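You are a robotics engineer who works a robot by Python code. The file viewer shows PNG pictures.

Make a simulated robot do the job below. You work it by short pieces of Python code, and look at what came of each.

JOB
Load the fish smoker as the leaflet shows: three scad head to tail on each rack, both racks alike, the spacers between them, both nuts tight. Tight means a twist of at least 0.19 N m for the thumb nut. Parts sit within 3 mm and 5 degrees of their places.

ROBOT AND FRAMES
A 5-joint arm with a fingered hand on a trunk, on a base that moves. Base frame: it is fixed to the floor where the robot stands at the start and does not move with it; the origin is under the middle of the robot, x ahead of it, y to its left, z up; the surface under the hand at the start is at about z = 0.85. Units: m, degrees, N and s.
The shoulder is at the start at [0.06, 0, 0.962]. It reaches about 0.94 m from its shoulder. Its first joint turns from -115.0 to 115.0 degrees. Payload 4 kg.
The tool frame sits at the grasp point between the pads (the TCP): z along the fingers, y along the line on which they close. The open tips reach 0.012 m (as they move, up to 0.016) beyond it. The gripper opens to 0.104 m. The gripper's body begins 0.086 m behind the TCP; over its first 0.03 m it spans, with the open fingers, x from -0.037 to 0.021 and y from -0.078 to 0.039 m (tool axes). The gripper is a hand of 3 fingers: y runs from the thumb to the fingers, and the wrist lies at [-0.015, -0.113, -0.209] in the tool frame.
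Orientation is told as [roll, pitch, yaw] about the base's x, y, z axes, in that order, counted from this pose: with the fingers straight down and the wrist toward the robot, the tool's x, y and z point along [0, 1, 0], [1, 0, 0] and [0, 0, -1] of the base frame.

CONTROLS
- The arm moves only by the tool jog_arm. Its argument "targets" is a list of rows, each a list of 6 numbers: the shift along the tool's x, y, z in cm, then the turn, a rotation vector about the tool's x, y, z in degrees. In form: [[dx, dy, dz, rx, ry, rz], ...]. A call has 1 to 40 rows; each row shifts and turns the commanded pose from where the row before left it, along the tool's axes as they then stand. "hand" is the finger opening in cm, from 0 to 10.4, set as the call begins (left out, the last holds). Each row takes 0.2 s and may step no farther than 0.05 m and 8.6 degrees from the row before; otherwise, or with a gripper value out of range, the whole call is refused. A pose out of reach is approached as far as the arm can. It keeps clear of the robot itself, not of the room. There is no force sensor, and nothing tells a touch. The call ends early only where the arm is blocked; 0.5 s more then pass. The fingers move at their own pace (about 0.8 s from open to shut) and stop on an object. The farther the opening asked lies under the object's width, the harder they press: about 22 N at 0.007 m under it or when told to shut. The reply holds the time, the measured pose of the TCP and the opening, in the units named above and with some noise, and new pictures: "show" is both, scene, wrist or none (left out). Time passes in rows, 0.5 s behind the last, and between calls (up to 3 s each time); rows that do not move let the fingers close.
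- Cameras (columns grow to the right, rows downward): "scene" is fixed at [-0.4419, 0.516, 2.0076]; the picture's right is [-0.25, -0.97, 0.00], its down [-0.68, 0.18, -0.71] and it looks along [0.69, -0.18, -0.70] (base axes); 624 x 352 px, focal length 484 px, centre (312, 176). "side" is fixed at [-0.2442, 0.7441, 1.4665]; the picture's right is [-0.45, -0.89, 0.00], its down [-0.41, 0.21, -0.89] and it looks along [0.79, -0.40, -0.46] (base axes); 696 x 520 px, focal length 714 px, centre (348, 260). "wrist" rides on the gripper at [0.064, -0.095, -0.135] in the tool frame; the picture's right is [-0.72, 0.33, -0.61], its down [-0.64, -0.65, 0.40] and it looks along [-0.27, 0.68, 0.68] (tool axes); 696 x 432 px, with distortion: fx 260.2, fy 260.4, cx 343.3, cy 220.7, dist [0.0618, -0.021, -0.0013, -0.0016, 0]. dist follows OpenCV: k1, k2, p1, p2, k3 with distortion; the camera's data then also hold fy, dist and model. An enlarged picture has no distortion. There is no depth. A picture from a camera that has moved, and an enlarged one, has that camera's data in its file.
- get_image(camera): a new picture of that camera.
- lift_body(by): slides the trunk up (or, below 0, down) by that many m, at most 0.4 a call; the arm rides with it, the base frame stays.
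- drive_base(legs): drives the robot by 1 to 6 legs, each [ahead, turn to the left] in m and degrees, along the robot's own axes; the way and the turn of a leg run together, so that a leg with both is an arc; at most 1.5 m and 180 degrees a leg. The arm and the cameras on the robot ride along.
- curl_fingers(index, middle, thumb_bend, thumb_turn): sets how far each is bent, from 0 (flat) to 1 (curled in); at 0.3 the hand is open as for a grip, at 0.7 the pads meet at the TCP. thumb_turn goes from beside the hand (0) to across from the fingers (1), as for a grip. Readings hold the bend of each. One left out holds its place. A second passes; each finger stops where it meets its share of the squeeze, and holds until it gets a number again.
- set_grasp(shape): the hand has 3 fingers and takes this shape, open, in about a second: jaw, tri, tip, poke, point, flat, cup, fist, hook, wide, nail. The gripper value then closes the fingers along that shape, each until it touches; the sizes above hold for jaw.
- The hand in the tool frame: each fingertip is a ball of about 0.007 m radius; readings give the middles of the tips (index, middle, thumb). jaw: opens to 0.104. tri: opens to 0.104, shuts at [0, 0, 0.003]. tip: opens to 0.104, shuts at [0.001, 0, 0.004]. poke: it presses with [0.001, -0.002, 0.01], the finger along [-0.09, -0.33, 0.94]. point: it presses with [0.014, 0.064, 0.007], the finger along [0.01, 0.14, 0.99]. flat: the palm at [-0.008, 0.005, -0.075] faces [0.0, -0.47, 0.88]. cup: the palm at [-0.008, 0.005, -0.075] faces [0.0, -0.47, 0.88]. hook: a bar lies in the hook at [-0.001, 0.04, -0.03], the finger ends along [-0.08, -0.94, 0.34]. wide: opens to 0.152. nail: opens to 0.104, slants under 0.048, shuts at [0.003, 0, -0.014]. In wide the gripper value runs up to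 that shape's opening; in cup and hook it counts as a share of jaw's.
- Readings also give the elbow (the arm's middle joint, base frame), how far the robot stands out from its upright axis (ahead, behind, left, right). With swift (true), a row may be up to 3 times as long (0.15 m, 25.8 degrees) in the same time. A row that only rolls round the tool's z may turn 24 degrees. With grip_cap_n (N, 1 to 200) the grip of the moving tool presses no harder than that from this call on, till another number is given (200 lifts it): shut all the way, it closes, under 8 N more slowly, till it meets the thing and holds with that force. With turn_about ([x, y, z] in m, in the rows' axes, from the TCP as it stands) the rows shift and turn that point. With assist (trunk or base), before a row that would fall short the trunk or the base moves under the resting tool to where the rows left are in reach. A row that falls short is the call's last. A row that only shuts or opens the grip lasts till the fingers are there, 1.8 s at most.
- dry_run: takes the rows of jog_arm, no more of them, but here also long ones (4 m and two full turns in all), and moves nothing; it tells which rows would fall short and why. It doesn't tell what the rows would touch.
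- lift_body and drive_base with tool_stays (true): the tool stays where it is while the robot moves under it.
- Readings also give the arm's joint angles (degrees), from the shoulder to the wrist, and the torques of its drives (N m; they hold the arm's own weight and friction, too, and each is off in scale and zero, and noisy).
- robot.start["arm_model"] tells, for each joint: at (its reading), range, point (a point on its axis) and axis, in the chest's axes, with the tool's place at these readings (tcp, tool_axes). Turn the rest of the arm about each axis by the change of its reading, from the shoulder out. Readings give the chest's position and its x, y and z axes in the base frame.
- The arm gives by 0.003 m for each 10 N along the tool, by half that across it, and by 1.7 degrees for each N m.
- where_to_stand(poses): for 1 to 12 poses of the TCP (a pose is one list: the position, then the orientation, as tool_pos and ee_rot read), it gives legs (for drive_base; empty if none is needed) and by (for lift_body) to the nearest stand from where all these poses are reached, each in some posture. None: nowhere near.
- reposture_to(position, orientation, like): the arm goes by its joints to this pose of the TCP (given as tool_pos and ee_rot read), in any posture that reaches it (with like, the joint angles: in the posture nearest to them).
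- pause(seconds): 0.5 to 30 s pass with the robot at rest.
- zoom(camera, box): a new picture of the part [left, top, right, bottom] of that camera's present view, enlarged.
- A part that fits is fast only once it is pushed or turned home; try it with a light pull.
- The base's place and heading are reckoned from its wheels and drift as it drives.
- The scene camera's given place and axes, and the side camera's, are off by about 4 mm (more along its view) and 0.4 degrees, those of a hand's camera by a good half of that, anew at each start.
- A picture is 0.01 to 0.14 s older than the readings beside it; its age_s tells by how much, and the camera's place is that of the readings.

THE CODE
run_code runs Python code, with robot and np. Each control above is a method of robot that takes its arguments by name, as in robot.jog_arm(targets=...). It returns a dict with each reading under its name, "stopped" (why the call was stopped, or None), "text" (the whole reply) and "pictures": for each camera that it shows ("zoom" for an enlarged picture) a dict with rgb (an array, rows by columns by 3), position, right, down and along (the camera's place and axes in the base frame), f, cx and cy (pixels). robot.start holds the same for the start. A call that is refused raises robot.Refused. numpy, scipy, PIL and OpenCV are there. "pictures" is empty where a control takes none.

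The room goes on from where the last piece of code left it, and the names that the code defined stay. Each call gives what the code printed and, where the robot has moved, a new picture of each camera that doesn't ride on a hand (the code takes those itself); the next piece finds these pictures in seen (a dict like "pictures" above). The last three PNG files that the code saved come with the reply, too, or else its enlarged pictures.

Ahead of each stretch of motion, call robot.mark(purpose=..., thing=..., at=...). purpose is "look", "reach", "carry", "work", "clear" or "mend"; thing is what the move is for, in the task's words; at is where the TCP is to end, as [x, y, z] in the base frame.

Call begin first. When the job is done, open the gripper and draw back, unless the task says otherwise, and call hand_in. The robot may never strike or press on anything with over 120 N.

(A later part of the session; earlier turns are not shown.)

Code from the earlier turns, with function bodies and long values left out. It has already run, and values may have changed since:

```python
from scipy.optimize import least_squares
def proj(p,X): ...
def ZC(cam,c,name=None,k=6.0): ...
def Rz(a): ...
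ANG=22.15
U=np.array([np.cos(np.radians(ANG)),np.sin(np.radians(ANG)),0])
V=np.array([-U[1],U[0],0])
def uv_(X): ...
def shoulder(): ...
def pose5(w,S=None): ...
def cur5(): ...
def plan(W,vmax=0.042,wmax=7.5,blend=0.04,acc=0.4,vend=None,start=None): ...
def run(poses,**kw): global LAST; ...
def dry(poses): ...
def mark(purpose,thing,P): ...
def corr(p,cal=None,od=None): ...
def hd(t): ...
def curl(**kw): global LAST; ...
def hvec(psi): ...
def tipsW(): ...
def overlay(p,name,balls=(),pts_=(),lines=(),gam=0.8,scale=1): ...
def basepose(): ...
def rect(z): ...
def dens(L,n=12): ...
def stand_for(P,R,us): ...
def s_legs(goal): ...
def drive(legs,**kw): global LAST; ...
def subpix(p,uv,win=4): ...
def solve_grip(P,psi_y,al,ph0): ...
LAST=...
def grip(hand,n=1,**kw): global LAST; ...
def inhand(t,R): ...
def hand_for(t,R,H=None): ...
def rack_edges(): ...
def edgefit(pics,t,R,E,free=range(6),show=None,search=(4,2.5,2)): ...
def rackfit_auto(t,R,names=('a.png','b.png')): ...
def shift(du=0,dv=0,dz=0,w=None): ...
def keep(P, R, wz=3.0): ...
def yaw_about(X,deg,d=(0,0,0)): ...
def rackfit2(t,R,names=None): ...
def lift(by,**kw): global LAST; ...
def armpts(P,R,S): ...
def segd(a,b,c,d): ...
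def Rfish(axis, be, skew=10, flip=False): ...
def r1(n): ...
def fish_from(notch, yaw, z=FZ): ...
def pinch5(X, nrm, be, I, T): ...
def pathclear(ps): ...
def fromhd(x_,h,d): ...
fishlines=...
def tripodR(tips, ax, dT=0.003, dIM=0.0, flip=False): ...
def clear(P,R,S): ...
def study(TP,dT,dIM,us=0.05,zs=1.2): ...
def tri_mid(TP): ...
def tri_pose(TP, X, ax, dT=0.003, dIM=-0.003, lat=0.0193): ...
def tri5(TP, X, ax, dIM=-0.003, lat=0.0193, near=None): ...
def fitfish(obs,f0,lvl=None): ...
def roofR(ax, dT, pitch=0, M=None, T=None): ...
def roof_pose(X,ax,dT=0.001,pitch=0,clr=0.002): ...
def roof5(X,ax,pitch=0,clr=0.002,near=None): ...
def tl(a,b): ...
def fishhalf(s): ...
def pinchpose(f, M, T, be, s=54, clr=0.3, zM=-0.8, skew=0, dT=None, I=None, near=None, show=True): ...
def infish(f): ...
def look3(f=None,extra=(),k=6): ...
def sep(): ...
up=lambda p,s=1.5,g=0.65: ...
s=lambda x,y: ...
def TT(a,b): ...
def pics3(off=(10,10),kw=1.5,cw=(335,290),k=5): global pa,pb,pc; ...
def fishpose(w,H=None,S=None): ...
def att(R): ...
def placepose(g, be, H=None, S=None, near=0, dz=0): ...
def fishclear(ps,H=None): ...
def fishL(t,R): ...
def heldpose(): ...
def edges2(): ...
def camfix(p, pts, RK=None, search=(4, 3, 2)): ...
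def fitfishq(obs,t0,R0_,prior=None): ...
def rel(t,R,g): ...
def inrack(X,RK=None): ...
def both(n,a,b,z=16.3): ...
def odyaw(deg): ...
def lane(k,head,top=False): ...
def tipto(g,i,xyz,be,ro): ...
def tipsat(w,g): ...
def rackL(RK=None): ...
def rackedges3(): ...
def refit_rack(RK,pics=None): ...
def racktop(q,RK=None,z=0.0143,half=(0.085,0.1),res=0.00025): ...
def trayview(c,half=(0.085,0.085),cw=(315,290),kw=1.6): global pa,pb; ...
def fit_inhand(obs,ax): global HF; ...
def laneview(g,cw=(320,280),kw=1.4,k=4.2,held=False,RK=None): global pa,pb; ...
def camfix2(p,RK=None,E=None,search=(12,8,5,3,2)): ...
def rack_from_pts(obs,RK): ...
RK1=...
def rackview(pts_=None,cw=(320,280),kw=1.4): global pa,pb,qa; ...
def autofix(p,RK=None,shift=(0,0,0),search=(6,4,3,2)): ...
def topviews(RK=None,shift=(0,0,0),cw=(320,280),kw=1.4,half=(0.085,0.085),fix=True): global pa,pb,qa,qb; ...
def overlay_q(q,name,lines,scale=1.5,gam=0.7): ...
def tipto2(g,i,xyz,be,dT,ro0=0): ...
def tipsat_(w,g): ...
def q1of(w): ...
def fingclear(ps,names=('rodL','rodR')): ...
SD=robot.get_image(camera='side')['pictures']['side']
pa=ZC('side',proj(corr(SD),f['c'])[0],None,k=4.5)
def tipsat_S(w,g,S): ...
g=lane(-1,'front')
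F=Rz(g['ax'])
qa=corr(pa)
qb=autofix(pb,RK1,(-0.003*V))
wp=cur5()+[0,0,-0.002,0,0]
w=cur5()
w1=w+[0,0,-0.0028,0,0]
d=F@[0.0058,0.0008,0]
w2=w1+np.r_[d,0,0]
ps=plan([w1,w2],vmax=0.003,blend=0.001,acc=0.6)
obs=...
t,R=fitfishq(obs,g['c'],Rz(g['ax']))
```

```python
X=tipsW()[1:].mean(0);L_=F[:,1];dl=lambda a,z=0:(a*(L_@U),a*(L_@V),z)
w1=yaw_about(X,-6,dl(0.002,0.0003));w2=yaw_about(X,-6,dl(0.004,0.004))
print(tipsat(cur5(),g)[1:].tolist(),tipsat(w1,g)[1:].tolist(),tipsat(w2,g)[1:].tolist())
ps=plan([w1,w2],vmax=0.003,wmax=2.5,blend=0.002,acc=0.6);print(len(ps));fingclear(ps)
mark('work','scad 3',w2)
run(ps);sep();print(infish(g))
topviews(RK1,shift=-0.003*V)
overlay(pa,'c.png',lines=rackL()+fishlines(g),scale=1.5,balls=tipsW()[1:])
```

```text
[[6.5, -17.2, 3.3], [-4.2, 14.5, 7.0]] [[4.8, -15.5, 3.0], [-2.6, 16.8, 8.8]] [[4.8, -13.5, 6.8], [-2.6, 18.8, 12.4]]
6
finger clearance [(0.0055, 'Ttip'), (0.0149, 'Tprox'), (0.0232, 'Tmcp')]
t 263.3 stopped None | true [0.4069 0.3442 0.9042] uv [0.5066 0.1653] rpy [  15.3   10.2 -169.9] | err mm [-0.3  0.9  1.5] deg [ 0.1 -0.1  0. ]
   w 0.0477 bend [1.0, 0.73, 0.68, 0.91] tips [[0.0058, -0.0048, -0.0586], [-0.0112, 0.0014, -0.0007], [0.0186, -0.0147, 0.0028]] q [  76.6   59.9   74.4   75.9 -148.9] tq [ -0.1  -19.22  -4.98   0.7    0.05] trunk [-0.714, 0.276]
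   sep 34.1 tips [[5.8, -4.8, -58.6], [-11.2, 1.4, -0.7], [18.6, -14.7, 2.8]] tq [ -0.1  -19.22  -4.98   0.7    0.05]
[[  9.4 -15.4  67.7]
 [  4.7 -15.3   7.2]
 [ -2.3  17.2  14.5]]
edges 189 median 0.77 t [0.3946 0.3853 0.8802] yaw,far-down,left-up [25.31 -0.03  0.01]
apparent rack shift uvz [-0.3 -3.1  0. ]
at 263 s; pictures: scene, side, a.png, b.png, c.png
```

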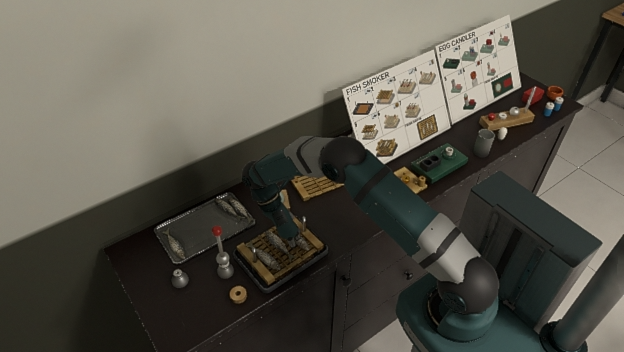

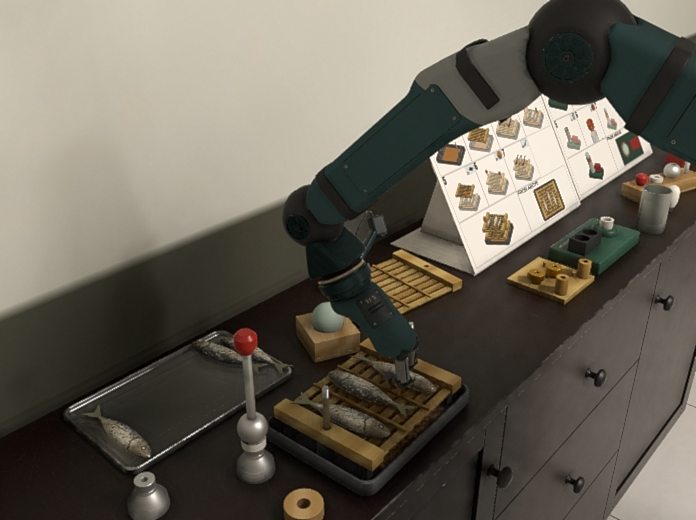

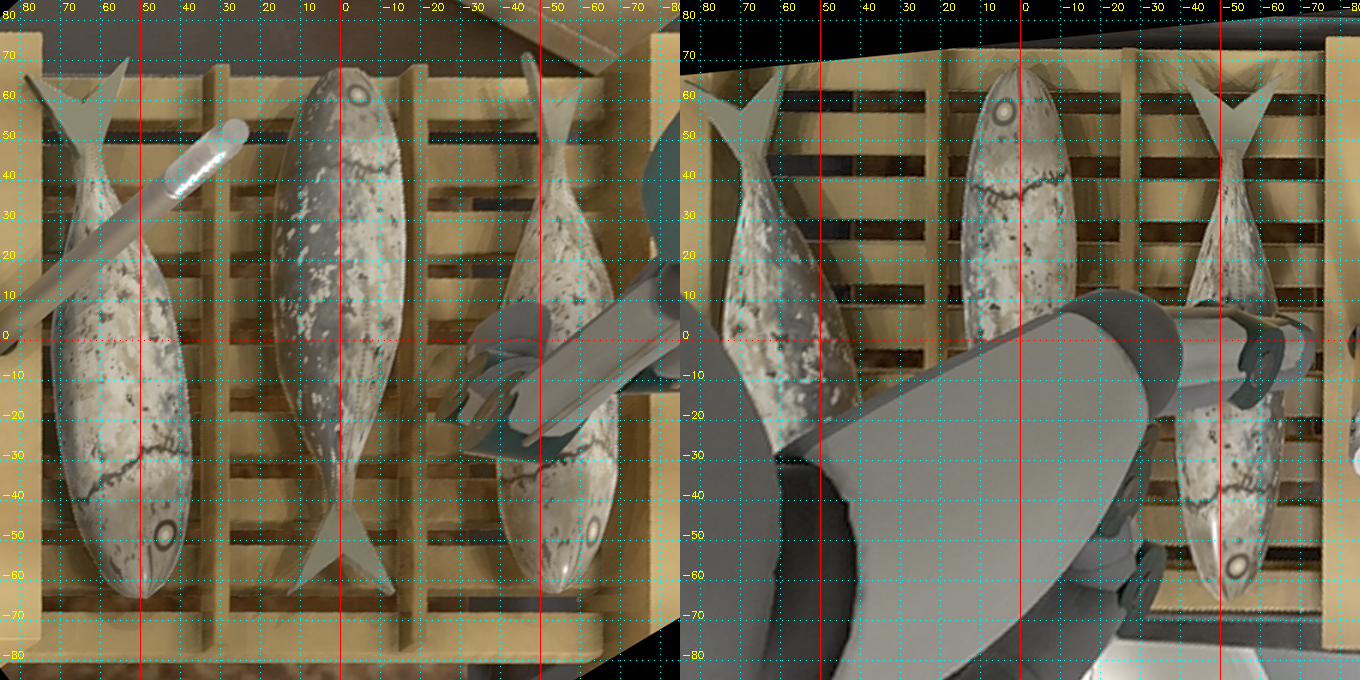

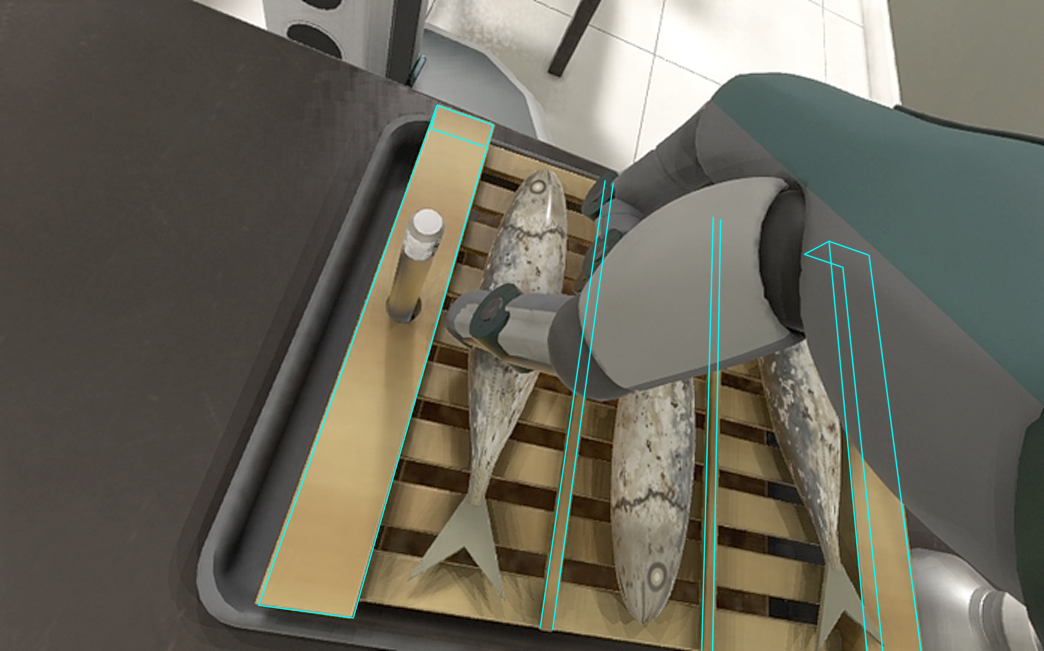

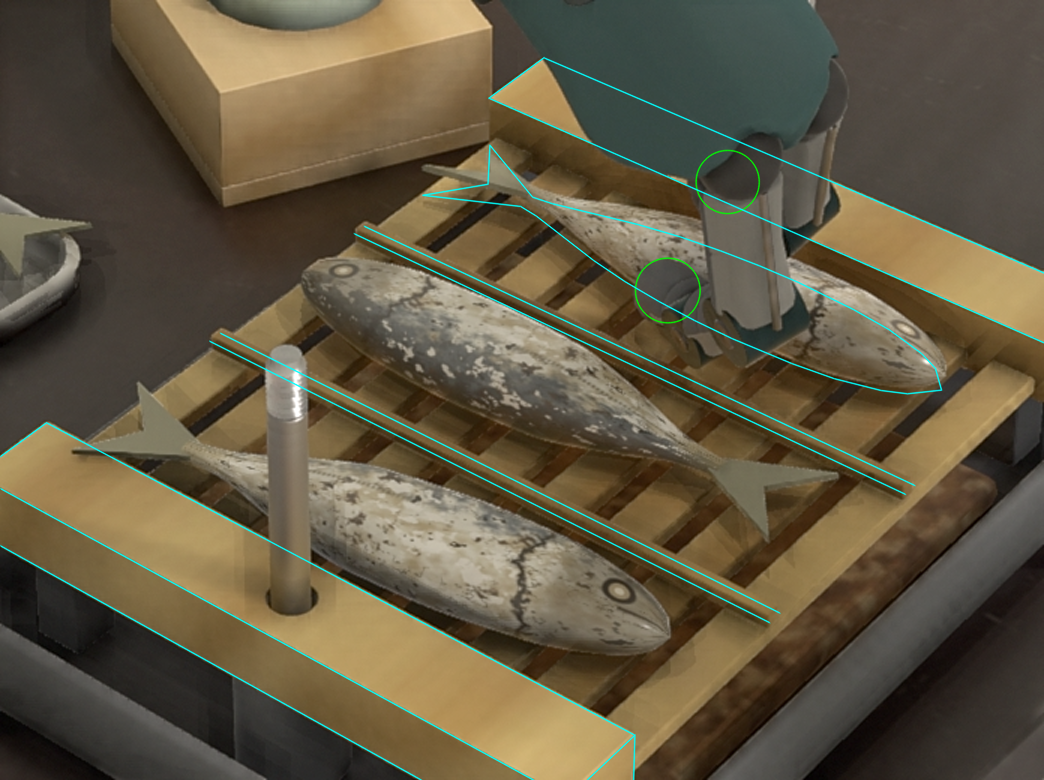

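```python
g3=g;g=lane(1,'front');F=Rz(g['ax'])
Mt,Tt=np.array([-0.0105,0.0012,-0.001]),np.array([0.0186,-0.0147,0.003])
def vpose(g,xyz,yaw,be=-30.5,near=-150):
    # middle tip at xyz (mm, lane frame); fish heading 'yaw' sits at rest between the tips
    F=Rz(g['ax'])
    def ev(v):
        P,R=pose5(np.r_[v[:3],be,v[3]]);return [(P+R@k-g['c'])@F*1000 for k in (Mt,Tt)]
    def e(v):
        m,t=ev(v);return np.r_[m-xyz,np.degrees(np.arctan2(m[0]-t[0],t[1]-m[1]))-yaw-14]
    v=least_squares(e,np.r_[g['c'],near],x_scale=[1e-3,1e-3,1e-3,1]).x;return np.r_[v[:3],be,v[3]]
P,R=pose5(cur5());m,t_=[(P+R@k-g3['c'])@Rz(g3['ax'])*1000 for k in (Mt,Tt)];print(m,t_,np.degrees(np.arctan2(m[0]-t_[0],t_[1]-m[1])))
for xyz,yw in (([18,-22,20],8.5),([18,-21.5,13],8.5),([18,-18,6.5],7),([16,-14,4],0)):
    w=vpose(g,xyz,yw);print(w,tipsat(w,g).tolist());pathclear([pose5(w)]);fingclear([pose5(w)])
    P,R=pose5(w);print('   index PIP',((P+R@[0.006,0.0295,-0.025]-g['c'])@F*1000).round(0),'Mprox',((P+R@[-0.014,0.03,-0.06]-g['c'])@F*1000).round(0))
wh=vpose(g,[18,-21.5,19],8.5);w0=cur5()
wu=w0+np.r_[-0.002*Rz(g3['ax'])[:,1]+[0,0,0.012],0,0];wu2=wu+np.r_[-0.012*Rz(g3['ax'])[:,1]+[0,0,0.012],0,0]
ps=plan([wu,wu2,wh+np.r_[0.006*F[:,1]+[0,0,0.012],0,0],wh],vmax=0.02,blend=0.008,acc=0.2,vend=0.2);dry(ps);pathclear(ps);fingclear(ps)
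```

```text
[  4.8126 -13.7018   6.1708] [-2.2721 18.2738 12.7275] 12.49298664847069
[   0.3515    0.4367    0.9168  -30.5    -146.0405] [[22.9, -23.4, 79.9], [18.1, -22.6, 19.5], [5.6, 8.0, 27.6]]
clearance (0.0, 'flange', 'pinhead', 'D', 0.611, 'q6', 86) max D 0.611 q6 86 86
finger clearance [(0.0115, 'Mtip'), (0.0118, 'Imid'), (0.0175, 'Mmid')]
   index PIP [ 51. -16.  42.] Mprox [ 55. -45.  69.]
[   0.3517    0.4362    0.9098  -30.5    -146.1045] [[22.9, -22.9, 72.9], [18.1, -22.1, 12.5], [5.6, 8.5, 20.6]]
clearance (-0.003, 'flange', 'pinhead', 'D', 0.612, 'q6', 85) max D 0.612 q6 85 85
finger clearance [(0.0094, 'Imid'), (0.0118, 'Mtip'), (0.0173, 'Tprox')]
   index PIP [ 51. -15.  35.] Mprox [ 55. -45.  62.]
[   0.3529    0.4329    0.9034  -30.5    -144.7083] [[23.1, -20.2, 66.4], [18.0, -18.6, 6.0], [6.4, 12.3, 14.5]]
clearance (-0.004, 'flange', 'pinhead', 'D', 0.612, 'q6', 84) max D 0.612 q6 84 84
finger clearance [(0.0114, 'Imid'), (0.0141, 'Mtip'), (0.0164, 'Tmcp')]
   index PIP [ 52. -13.  29.] Mprox [ 54. -43.  55.]
[   0.3551    0.4299    0.9015  -30.5    -136.8542] [[22.2, -20.7, 63.5], [16.0, -14.6, 3.4], [8.3, 16.8, 14.2]]
clearance (-0.007, 'flange', 'pinhead', 'D', 0.616, 'q6', 85) max D 0.616 q6 85 85
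finger clearance [(0.0123, 'Imid'), (0.0158, 'Mtip'), (0.017, 'Tmcp')]
   index PIP [ 51. -14.  25.] Mprox [ 50. -46.  50.]
11 rows: every row is in reach
clearance (0.0, 'flange', 'pinhead', 'D', 0.611, 'q6', 85) max D 0.611 q6 82 86
finger clearance [(0.0064, 'Ttip'), (0.0116, 'Imid'), (0.0118, 'Mtip')]
at 263 s; pictures: scene, side
```

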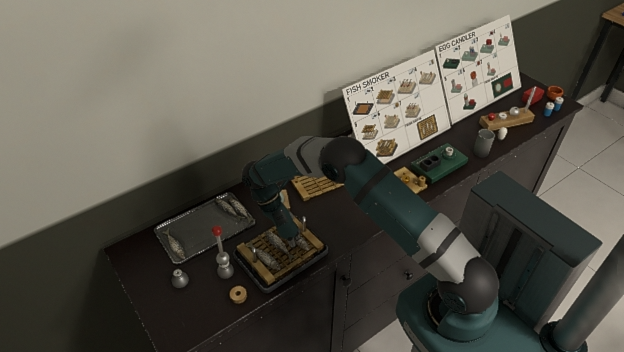

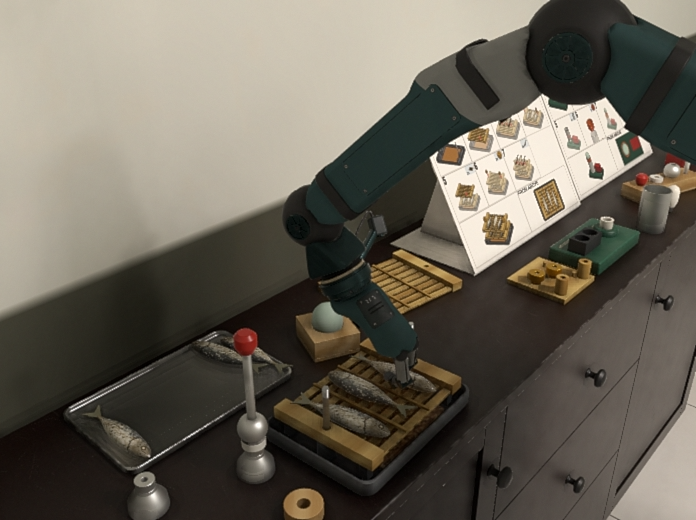

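```python
shoulder_=shoulder;S0=shoulder_();hb=hvec(basepose()[2]);print(uv_(S0),basepose()[2]-ANG)
try:
  for d in (0.09,0.11,0.18):
    shoulder=lambda:S0+d*hb
    for be in (-30.5,-25):
      for xyz,yw in (([18,-21.5,13],8.5),([16,-14,4],0)):
        w=vpose(g,xyz,yw,be=be);print(d,be,w[4].round(1),tipsat(w,g)[1:].tolist(),clear(*pose5(w),shoulder())[:3])
finally: shoulder=shoulder_
wu=w0+np.r_[-0.002*Rz(g3['ax'])[:,1]+[0,0,0.012],0,0];wu2=wu+np.r_[-0.002*Rz(g3['ax'])[:,1]+[0,0,0.010],0,0]
P,R=pose5(wu2)
for d in (0,0.05,0.09,0.1,0.11):
    print(d,((P+d*hb+np.array(LAST['fingertips'])@R.T-g['c'])@F*1000).round(1).tolist(),clear(P+d*hb,R,S0+d*hb)[:3]);fingclear([(P+d*hb,R)])
```

```text
[0.0186 0.0866 1.2019] 89.41206474312563
0.09 -30.5 -158.3 [[18.1, -22.1, 12.5], [5.3, 9.1, 17.0]] (0.008, 'flange', 'pinhead')
0.09 -30.5 -148.8 [[16.0, -14.6, 3.5], [8.1, 17.7, 10.8]] (0.005, 'flange', 'pinhead')
0.09 -25 -159.1 [[18.0, -22.2, 12.6], [5.4, 9.1, 17.4]] (0.019, 'flange', 'pinhead')
0.09 -25 -150.1 [[15.9, -14.6, 3.5], [8.1, 17.8, 10.6]] (0.015, 'flange', 'pinhead')
0.11 -30.5 -161.3 [[18.1, -22.2, 12.6], [5.3, 9.2, 16.2]] (0.011, 'flange', 'pinhead')
0.11 -30.5 -151.7 [[16.0, -14.6, 3.5], [8.1, 17.9, 9.9]] (0.009, 'flange', 'pinhead')
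0.11 -25 -161.9 [[18.0, -22.2, 12.6], [5.3, 9.2, 16.7]] (0.021, 'thumb', 'rodL')
0.11 -25 -152.9 [[15.9, -14.6, 3.5], [8.1, 17.9, 9.9]] (0.018, 'flange', 'pinhead')
0.18 -30.5 -171.9 [[18.1, -22.2, 12.6], [5.2, 9.3, 13.2]] (0.023, 'flange', 'pinhead')
0.18 -30.5 -162.3 [[16.0, -14.7, 3.6], [8.0, 18.3, 6.9]] (0.02, 'palm', 'rodL')
0.18 -25 -172.0 [[18.0, -22.2, 12.6], [5.3, 9.3, 14.4]] (0.024, 'thumb', 'rodL')
0.18 -25 -162.9 [[15.9, -14.7, 3.6], [8.0, 18.2, 7.5]] (0.025, 'palm', 'rodL')
0 [[9.4, 81.6, 88.1], [4.9, 81.7, 27.7], [-2.4, 114.1, 34.9]] (0.033, 'thumb', 'rodR')
finger clearance [(0.01, 'Ttip'), (0.019, 'Tprox'), (0.0374, 'Tmcp')]
0.05 [[6.6, 31.7, 88.1], [2.0, 31.8, 27.7], [-5.2, 64.2, 34.9]] (0.046, 'palm', 'rodL')
finger clearance [(0.044, 'Mprox'), (0.049, 'Mmid'), (0.0525, 'Mtip')]
0.09 [[4.4, -8.2, 88.1], [-0.2, -8.2, 27.7], [-7.5, 24.3, 34.9]] (0.019, 'flange', 'pinhead')
finger clearance [(0.0123, 'Mmid'), (0.0134, 'Mtip'), (0.0197, 'Mprox')]
0.1 [[3.8, -18.2, 88.1], [-0.8, -18.2, 27.7], [-8.1, 14.3, 34.9]] (0.011, 'flange', 'pinhead')
finger clearance [(0.0032, 'Mmid'), (0.0042, 'Mtip'), (0.0134, 'I')]
0.11 [[3.2, -28.2, 88.1], [-1.3, -28.1, 27.7], [-8.6, 4.3, 34.9]] (0.003, 'flange', 'pinhead')
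finger clearance [(-0.0047, 'Mtip'), (-0.0038, 'Mmid'), (0.0054, 'Imid')]
at 263 s; pictures: none, as the robot has not moved
```

```python
D=0.10
try:
    shoulder=lambda:S0+D*hb
    wh=vpose(g,[18,-20,25],8.5,be=-26);print(clear(*pose5(wh),shoulder()));fingclear([pose5(wh)])
finally: shoulder=shoulder_
wpre=wh-np.r_[D*hb,0,0];print(tipsat(wpre,g3).tolist())
ps=plan([wu,wpre],vmax=0.012,wmax=5,blend=0.005,acc=0.2);fingclear(ps);print(len(ps))
mark('clear','scad 3',wpre)
run(ps)
topviews(RK1,shift=-0.003*V)
overlay(pa,'c.png',lines=rackL()+fishlines(g3),scale=1.5,balls=tipsW()[1:])
```

```text
(0.025, 'flange', 'pinhead', 'D', 0.558, 'q6', 74)
finger clearance [(0.0127, 'Mtip'), (0.0191, 'Mmid'), (0.0212, 'Imid')]
[[30.9, -13.3, 84.3], [23.7, -20.8, 24.6], [11.0, 10.5, 28.9]]
finger clearance [(0.0062, 'Ttip'), (0.0154, 'Tprox'), (0.0239, 'Tmcp')]
8
t 265.3 stopped None | true [0.3885 0.3402 0.9213] uv [0.4881 0.1686] rpy [   8.6   12.1 -160.6] | err mm [-0.8 -1.5  1. ] deg [-0.1  0.  -0.2]
   w 0.0477 bend [1.0, 0.73, 0.68, 0.92] tips [[0.0058, -0.0048, -0.0586], [-0.0104, 0.0014, -0.002], [0.0186, -0.0147, 0.0028]] q [  76.2   51.5   86.4   68.1 -160.5] tq [  0.19 -17.11  -4.85   0.64   0.13] trunk [-0.714, 0.276]
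edges 257 median 0.71 t [0.3945 0.3849 0.8802] yaw,far-down,left-up [25.07 -0.03  0.01]
apparent rack shift uvz [-0.5 -3.4  0. ]
at 265 s; pictures: scene, side, a.png, b.png, c.png
```

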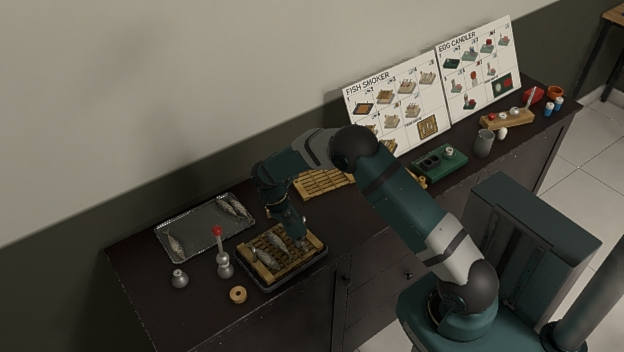

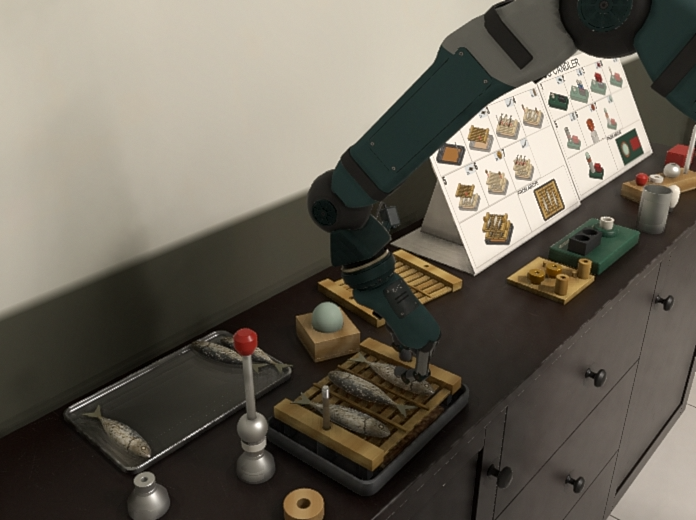

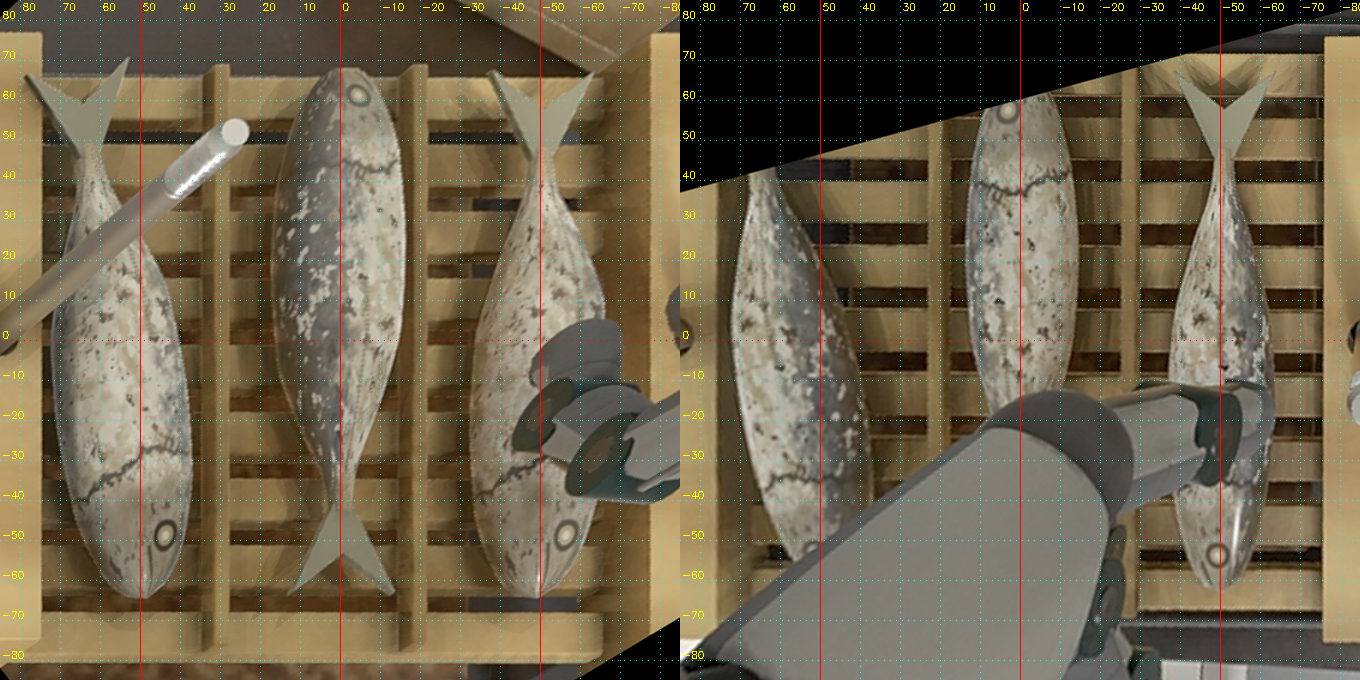

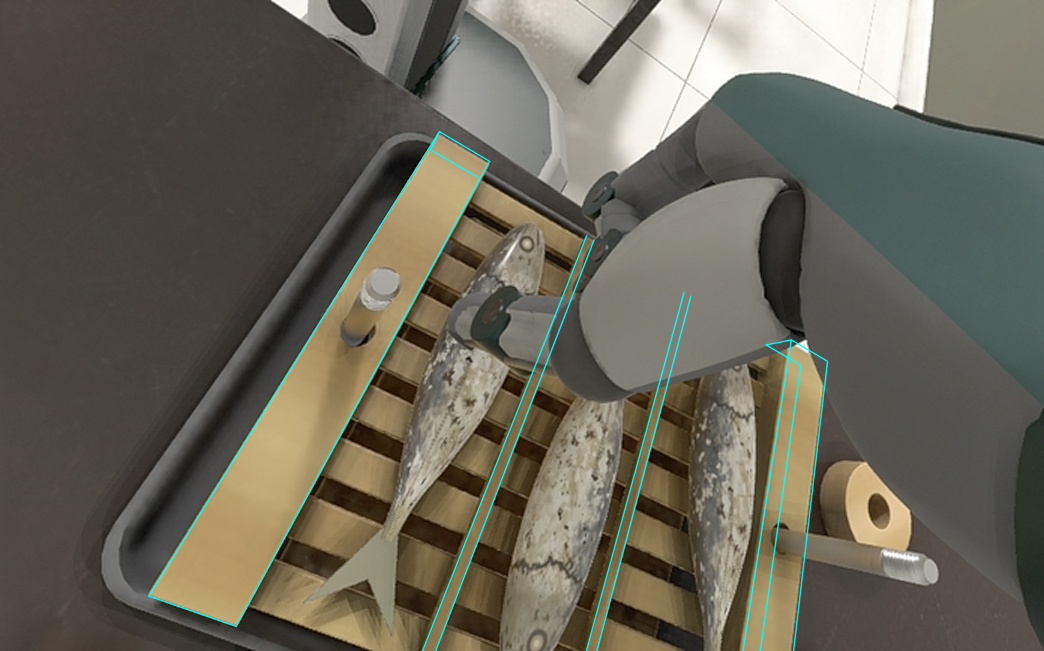

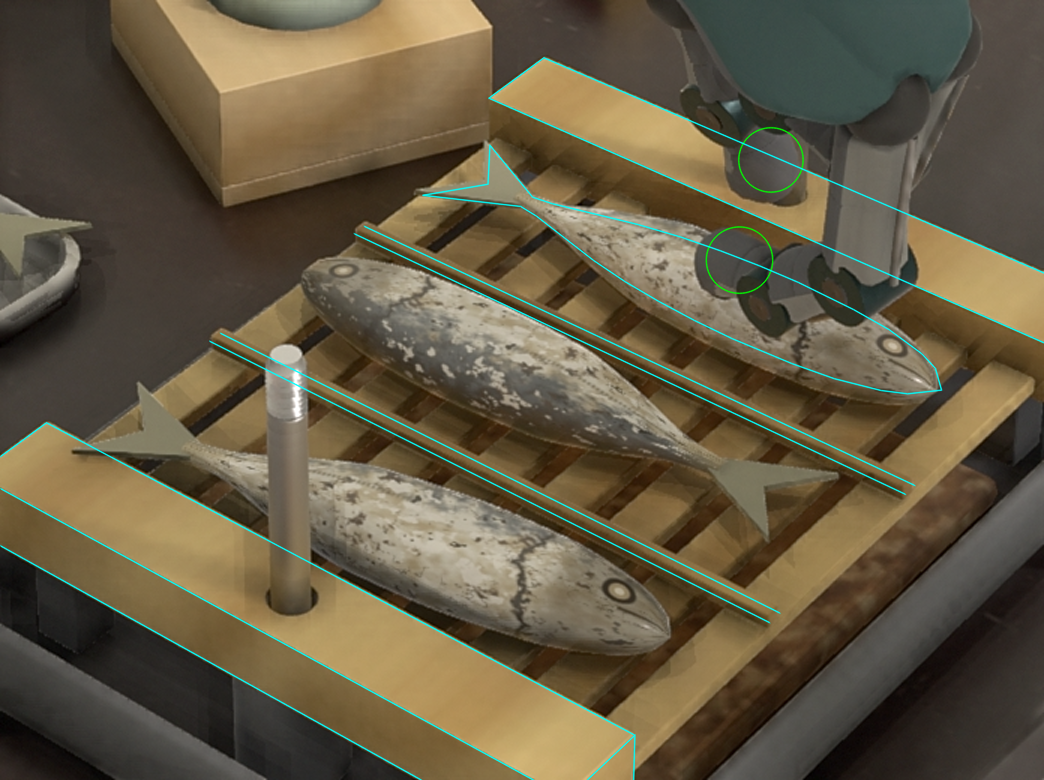

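```python
mark('mend','scad 2',wh)
drive([[D,0]]);print(infish(g))
topviews(RK1,shift=-0.003*V)
overlay(pa,'c.png',lines=rackL()+fishlines(g),scale=1.5,balls=tipsW()[1:])
```

```text
stopped None
base uv [0.0198 0.1266] 89.23959300621573
t 266.9 stopped None | true [0.3521 0.4335 0.9227] uv [0.4895 0.2688] rpy [   8.7   12.  -160.7] | err mm [-1.  -0.6  1.8] deg [-0.1  0.1 -0. ]
   w 0.0477 bend [1.0, 0.73, 0.68, 0.92] tips [[0.0058, -0.0048, -0.0586], [-0.0104, 0.0014, -0.002], [0.0186, -0.0147, 0.0028]] q [  76.2   51.5   86.3   68.2 -160.4] tq [  0.15 -18.24  -4.42   0.58   0.05] trunk [-0.714, 0.276]
[[ 26.1 -12.4  86.7]
 [ 19.3 -19.2  28.3]
 [  6.4  11.6  31.3]]
edges 180 median 0.53 t [0.3902 0.383  0.8802] yaw,far-down,left-up [24.97 -0.03  0.01]
apparent rack shift uvz [-5.3 -3.6  0. ]
at 267 s; pictures: scene, side, a.png, b.png, c.png
```

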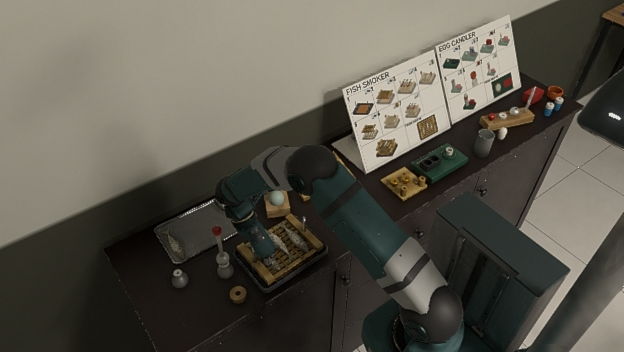

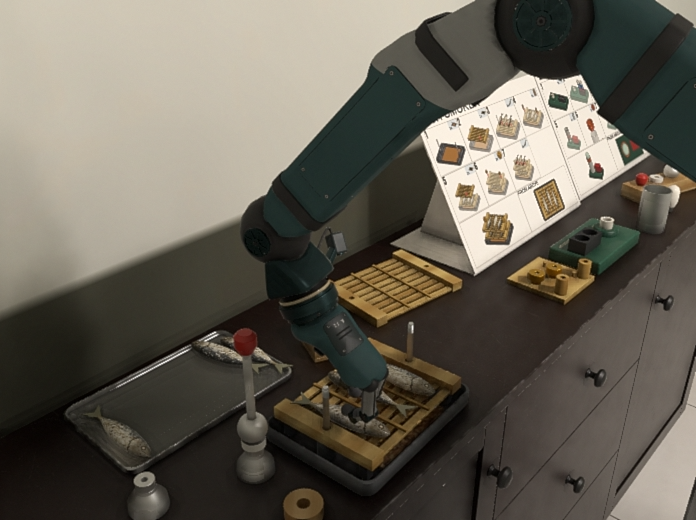

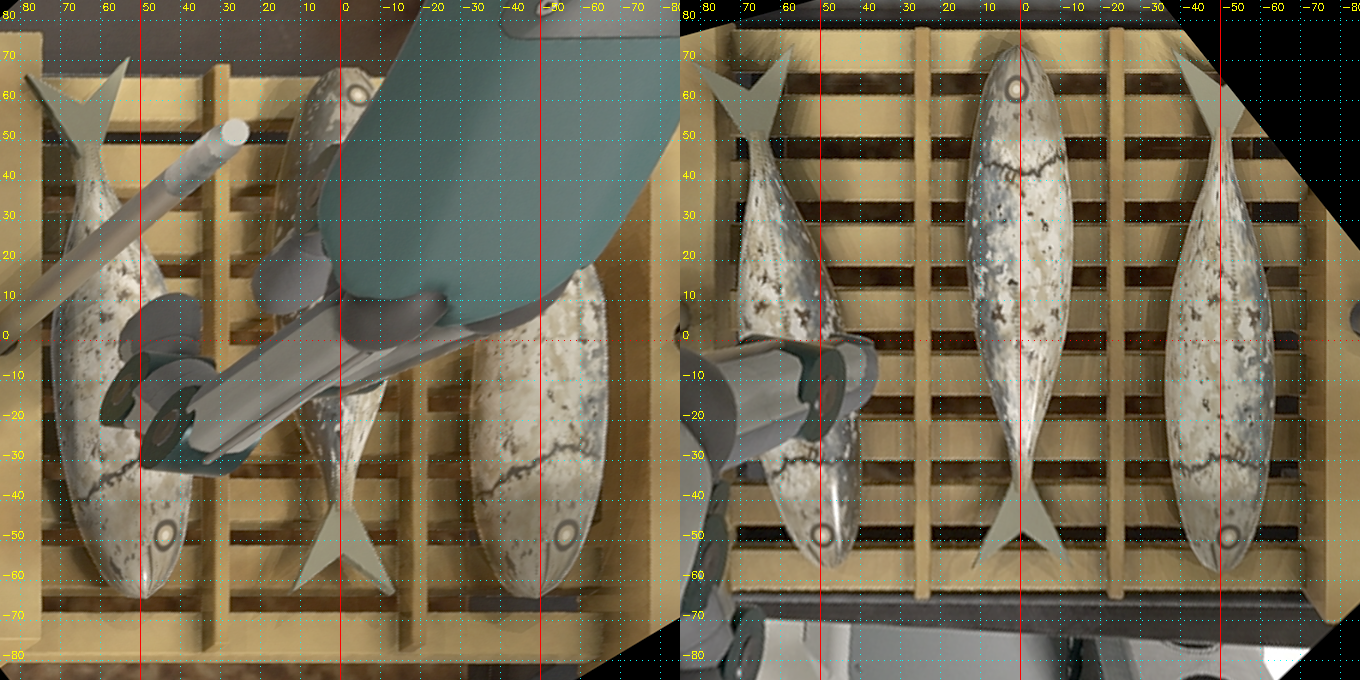

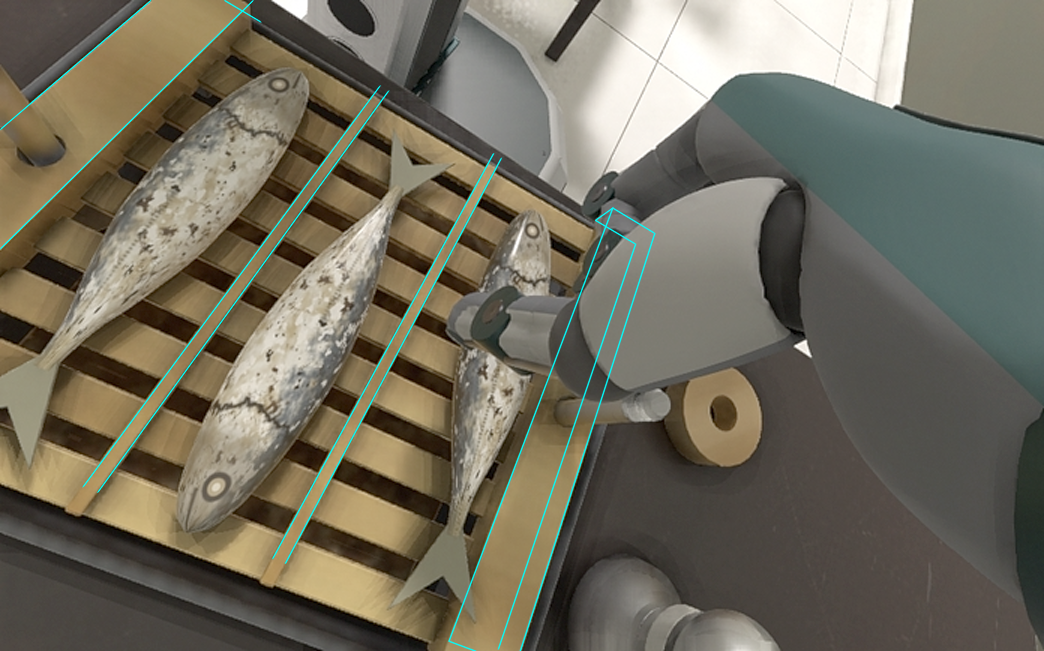

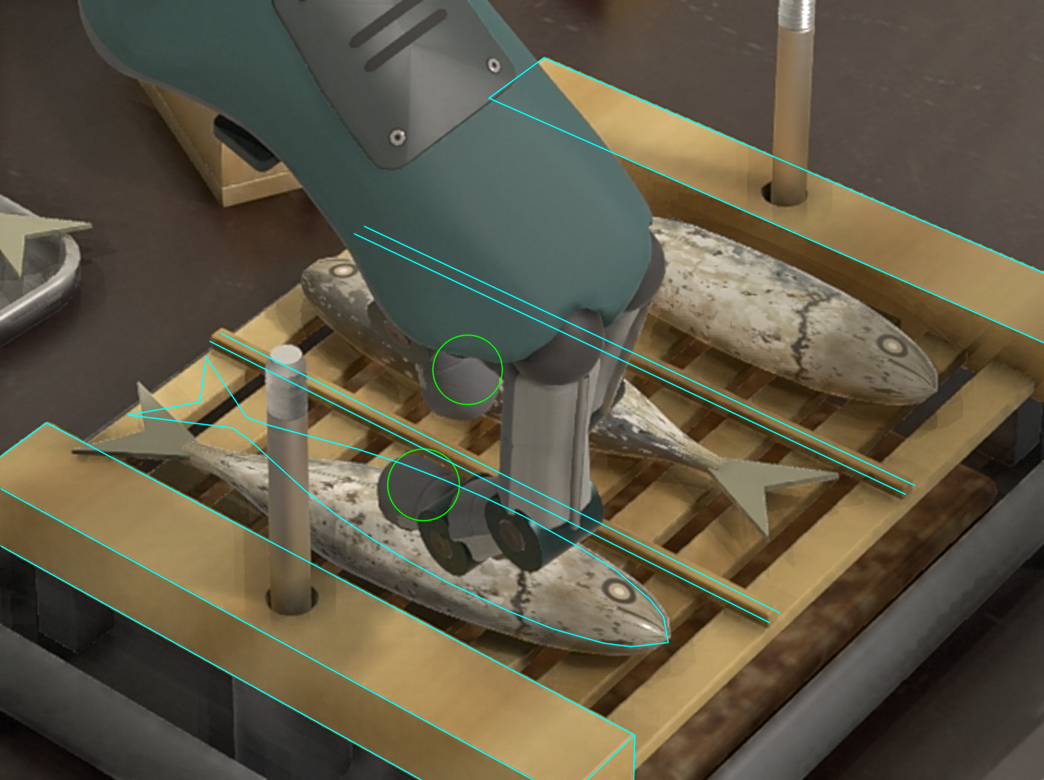

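```python
W=[vpose(g,x,y,be=-27) for x,y in (([18,-21,14],8.5),([18,-18.3,10.5],8),([18,-16.6,5.8],7))]
for w in W: print(tipsat(w,g)[1:].tolist())
ps=plan(W,vmax=0.005,blend=0.002,acc=0.5);fingclear(ps);pathclear(ps);print(len(ps))
mark('mend','scad 2',W[-1])
run(ps);sep();print(infish(g))
topviews(RK1,shift=-0.003*V)
overlay(pa,'c.png',lines=rackL()+fishlines(g),scale=1.5,balls=tipsW()[1:])
```

```text
[[18.4, -21.1, 14.9], [5.3, 9.6, 17.9]]
[[18.4, -18.4, 11.4], [5.6, 12.4, 14.4]]
[[18.4, -16.7, 6.7], [6.2, 14.3, 10.0]]
finger clearance [(0.0128, 'Mtip'), (0.0164, 'Imid'), (0.0192, 'Mmid')]
clearance (0.017, 'flange', 'pinhead', 'D', 0.563, 'q6', 74) max D 0.563 q6 74 75
6
t 268.6 stopped None | true [0.3543 0.4327 0.9037] uv [0.4913 0.2672] rpy [   9.4   11.2 -161.7] | err mm [0.6 1.2 2.4] deg [0.  0.2 0.2]
   w 0.0477 bend [1.0, 0.74, 0.68, 0.92] tips [[0.0058, -0.0048, -0.0586], [-0.0103, -0.0012, -0.0031], [0.0186, -0.0147, 0.0028]] q [  76.5   54.4   84.5   68.2 -159.4] tq [  0.68 -15.9   -3.23   0.34   0.14] trunk [-0.714, 0.276]
   sep 32.4 tips [[5.8, -4.8, -58.6], [-10.3, -1.2, -3.1], [18.6, -14.7, 2.8]] tq [  0.68 -15.9   -3.23   0.34   0.14]
[[ 23.4 -11.5  67.8]
 [ 15.  -17.4  10.8]
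 [  5.   13.4  12.3]]
Traceback (most recent call last):
  File "code142", line 29, in topviews
    pa=ZC('side',proj(corr(SD),RK[0])[0]+[-5,-8],None,k=4.0);pb=ZC('wrist',cw,None,k=kw);qa=corr(pa);qb=autofix(pb,RK,shift) if fix else corr(pb)
                                                                                                        ~~~~~~~^^^^^^^^^^^^^
  File "code142", line 21, in autofix
    t,R=edgefit([p],t0,RK[1],rackedges3(),free=[0,1,5],search=search)
        ~~~~~~~^^^^^^^^^^^^^^^^^^^^^^^^^^^^^^^^^^^^^^^^^^^^^^^^^^^^^^
  File "code54", line 33, in edgefit
    s=least_squares(f,np.zeros(len(list(free))),loss='cauchy',f_scale=0.5,x_scale=1e-3);t,R=mk(s.x)
  File "code54", line 32, in f
    t_,R_=mk(v);return np.concatenate([((proj(q,t_+X@R_.T)-P)*N).sum(1) for q,X,P,N in grp if len(X)])
                       ~~~~~~~~~~~~~~^^^^^^^^^^^^^^^^^^^^^^^^^^^^^^^^^^^^^^^^^^^^^^^^^^^^^^^^^^^^^^^^^
ValueError: need at least one array to concatenate
at 269 s; pictures: scene, side, 720_zoom.png, 721_zoom.png
```

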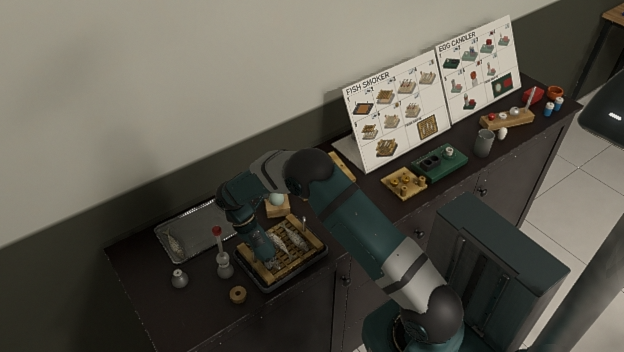

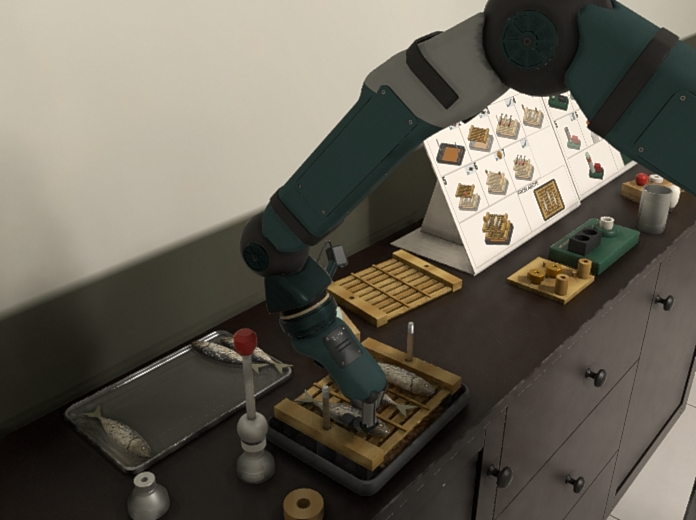

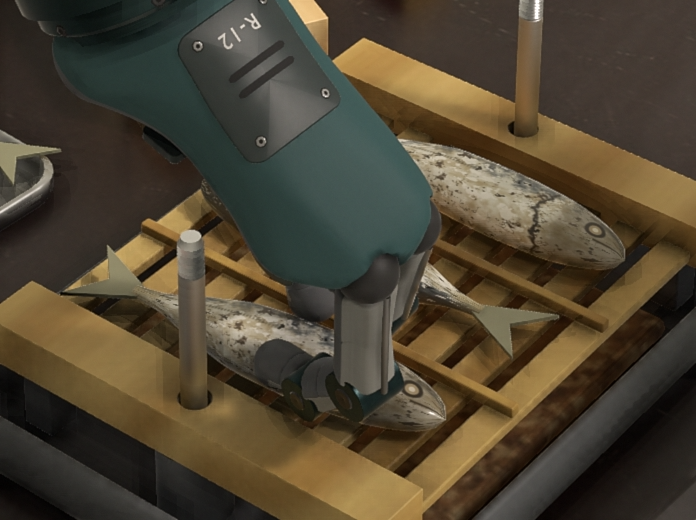

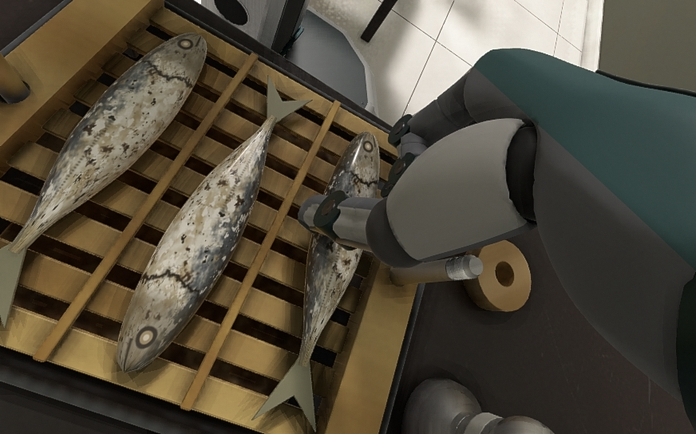

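```python
topviews(RK1,fix=False)
pc=ZC('side',proj(corr(SD),g['c'])[0]+[5,-3],None,k=6)
overlay(pc,'c.png',lines=rackL()+fishlines(g),scale=1.5,balls=tipsW()[1:],gam=0.6)
```

```text
at 269 s; pictures: a.png, b.png, c.png
```

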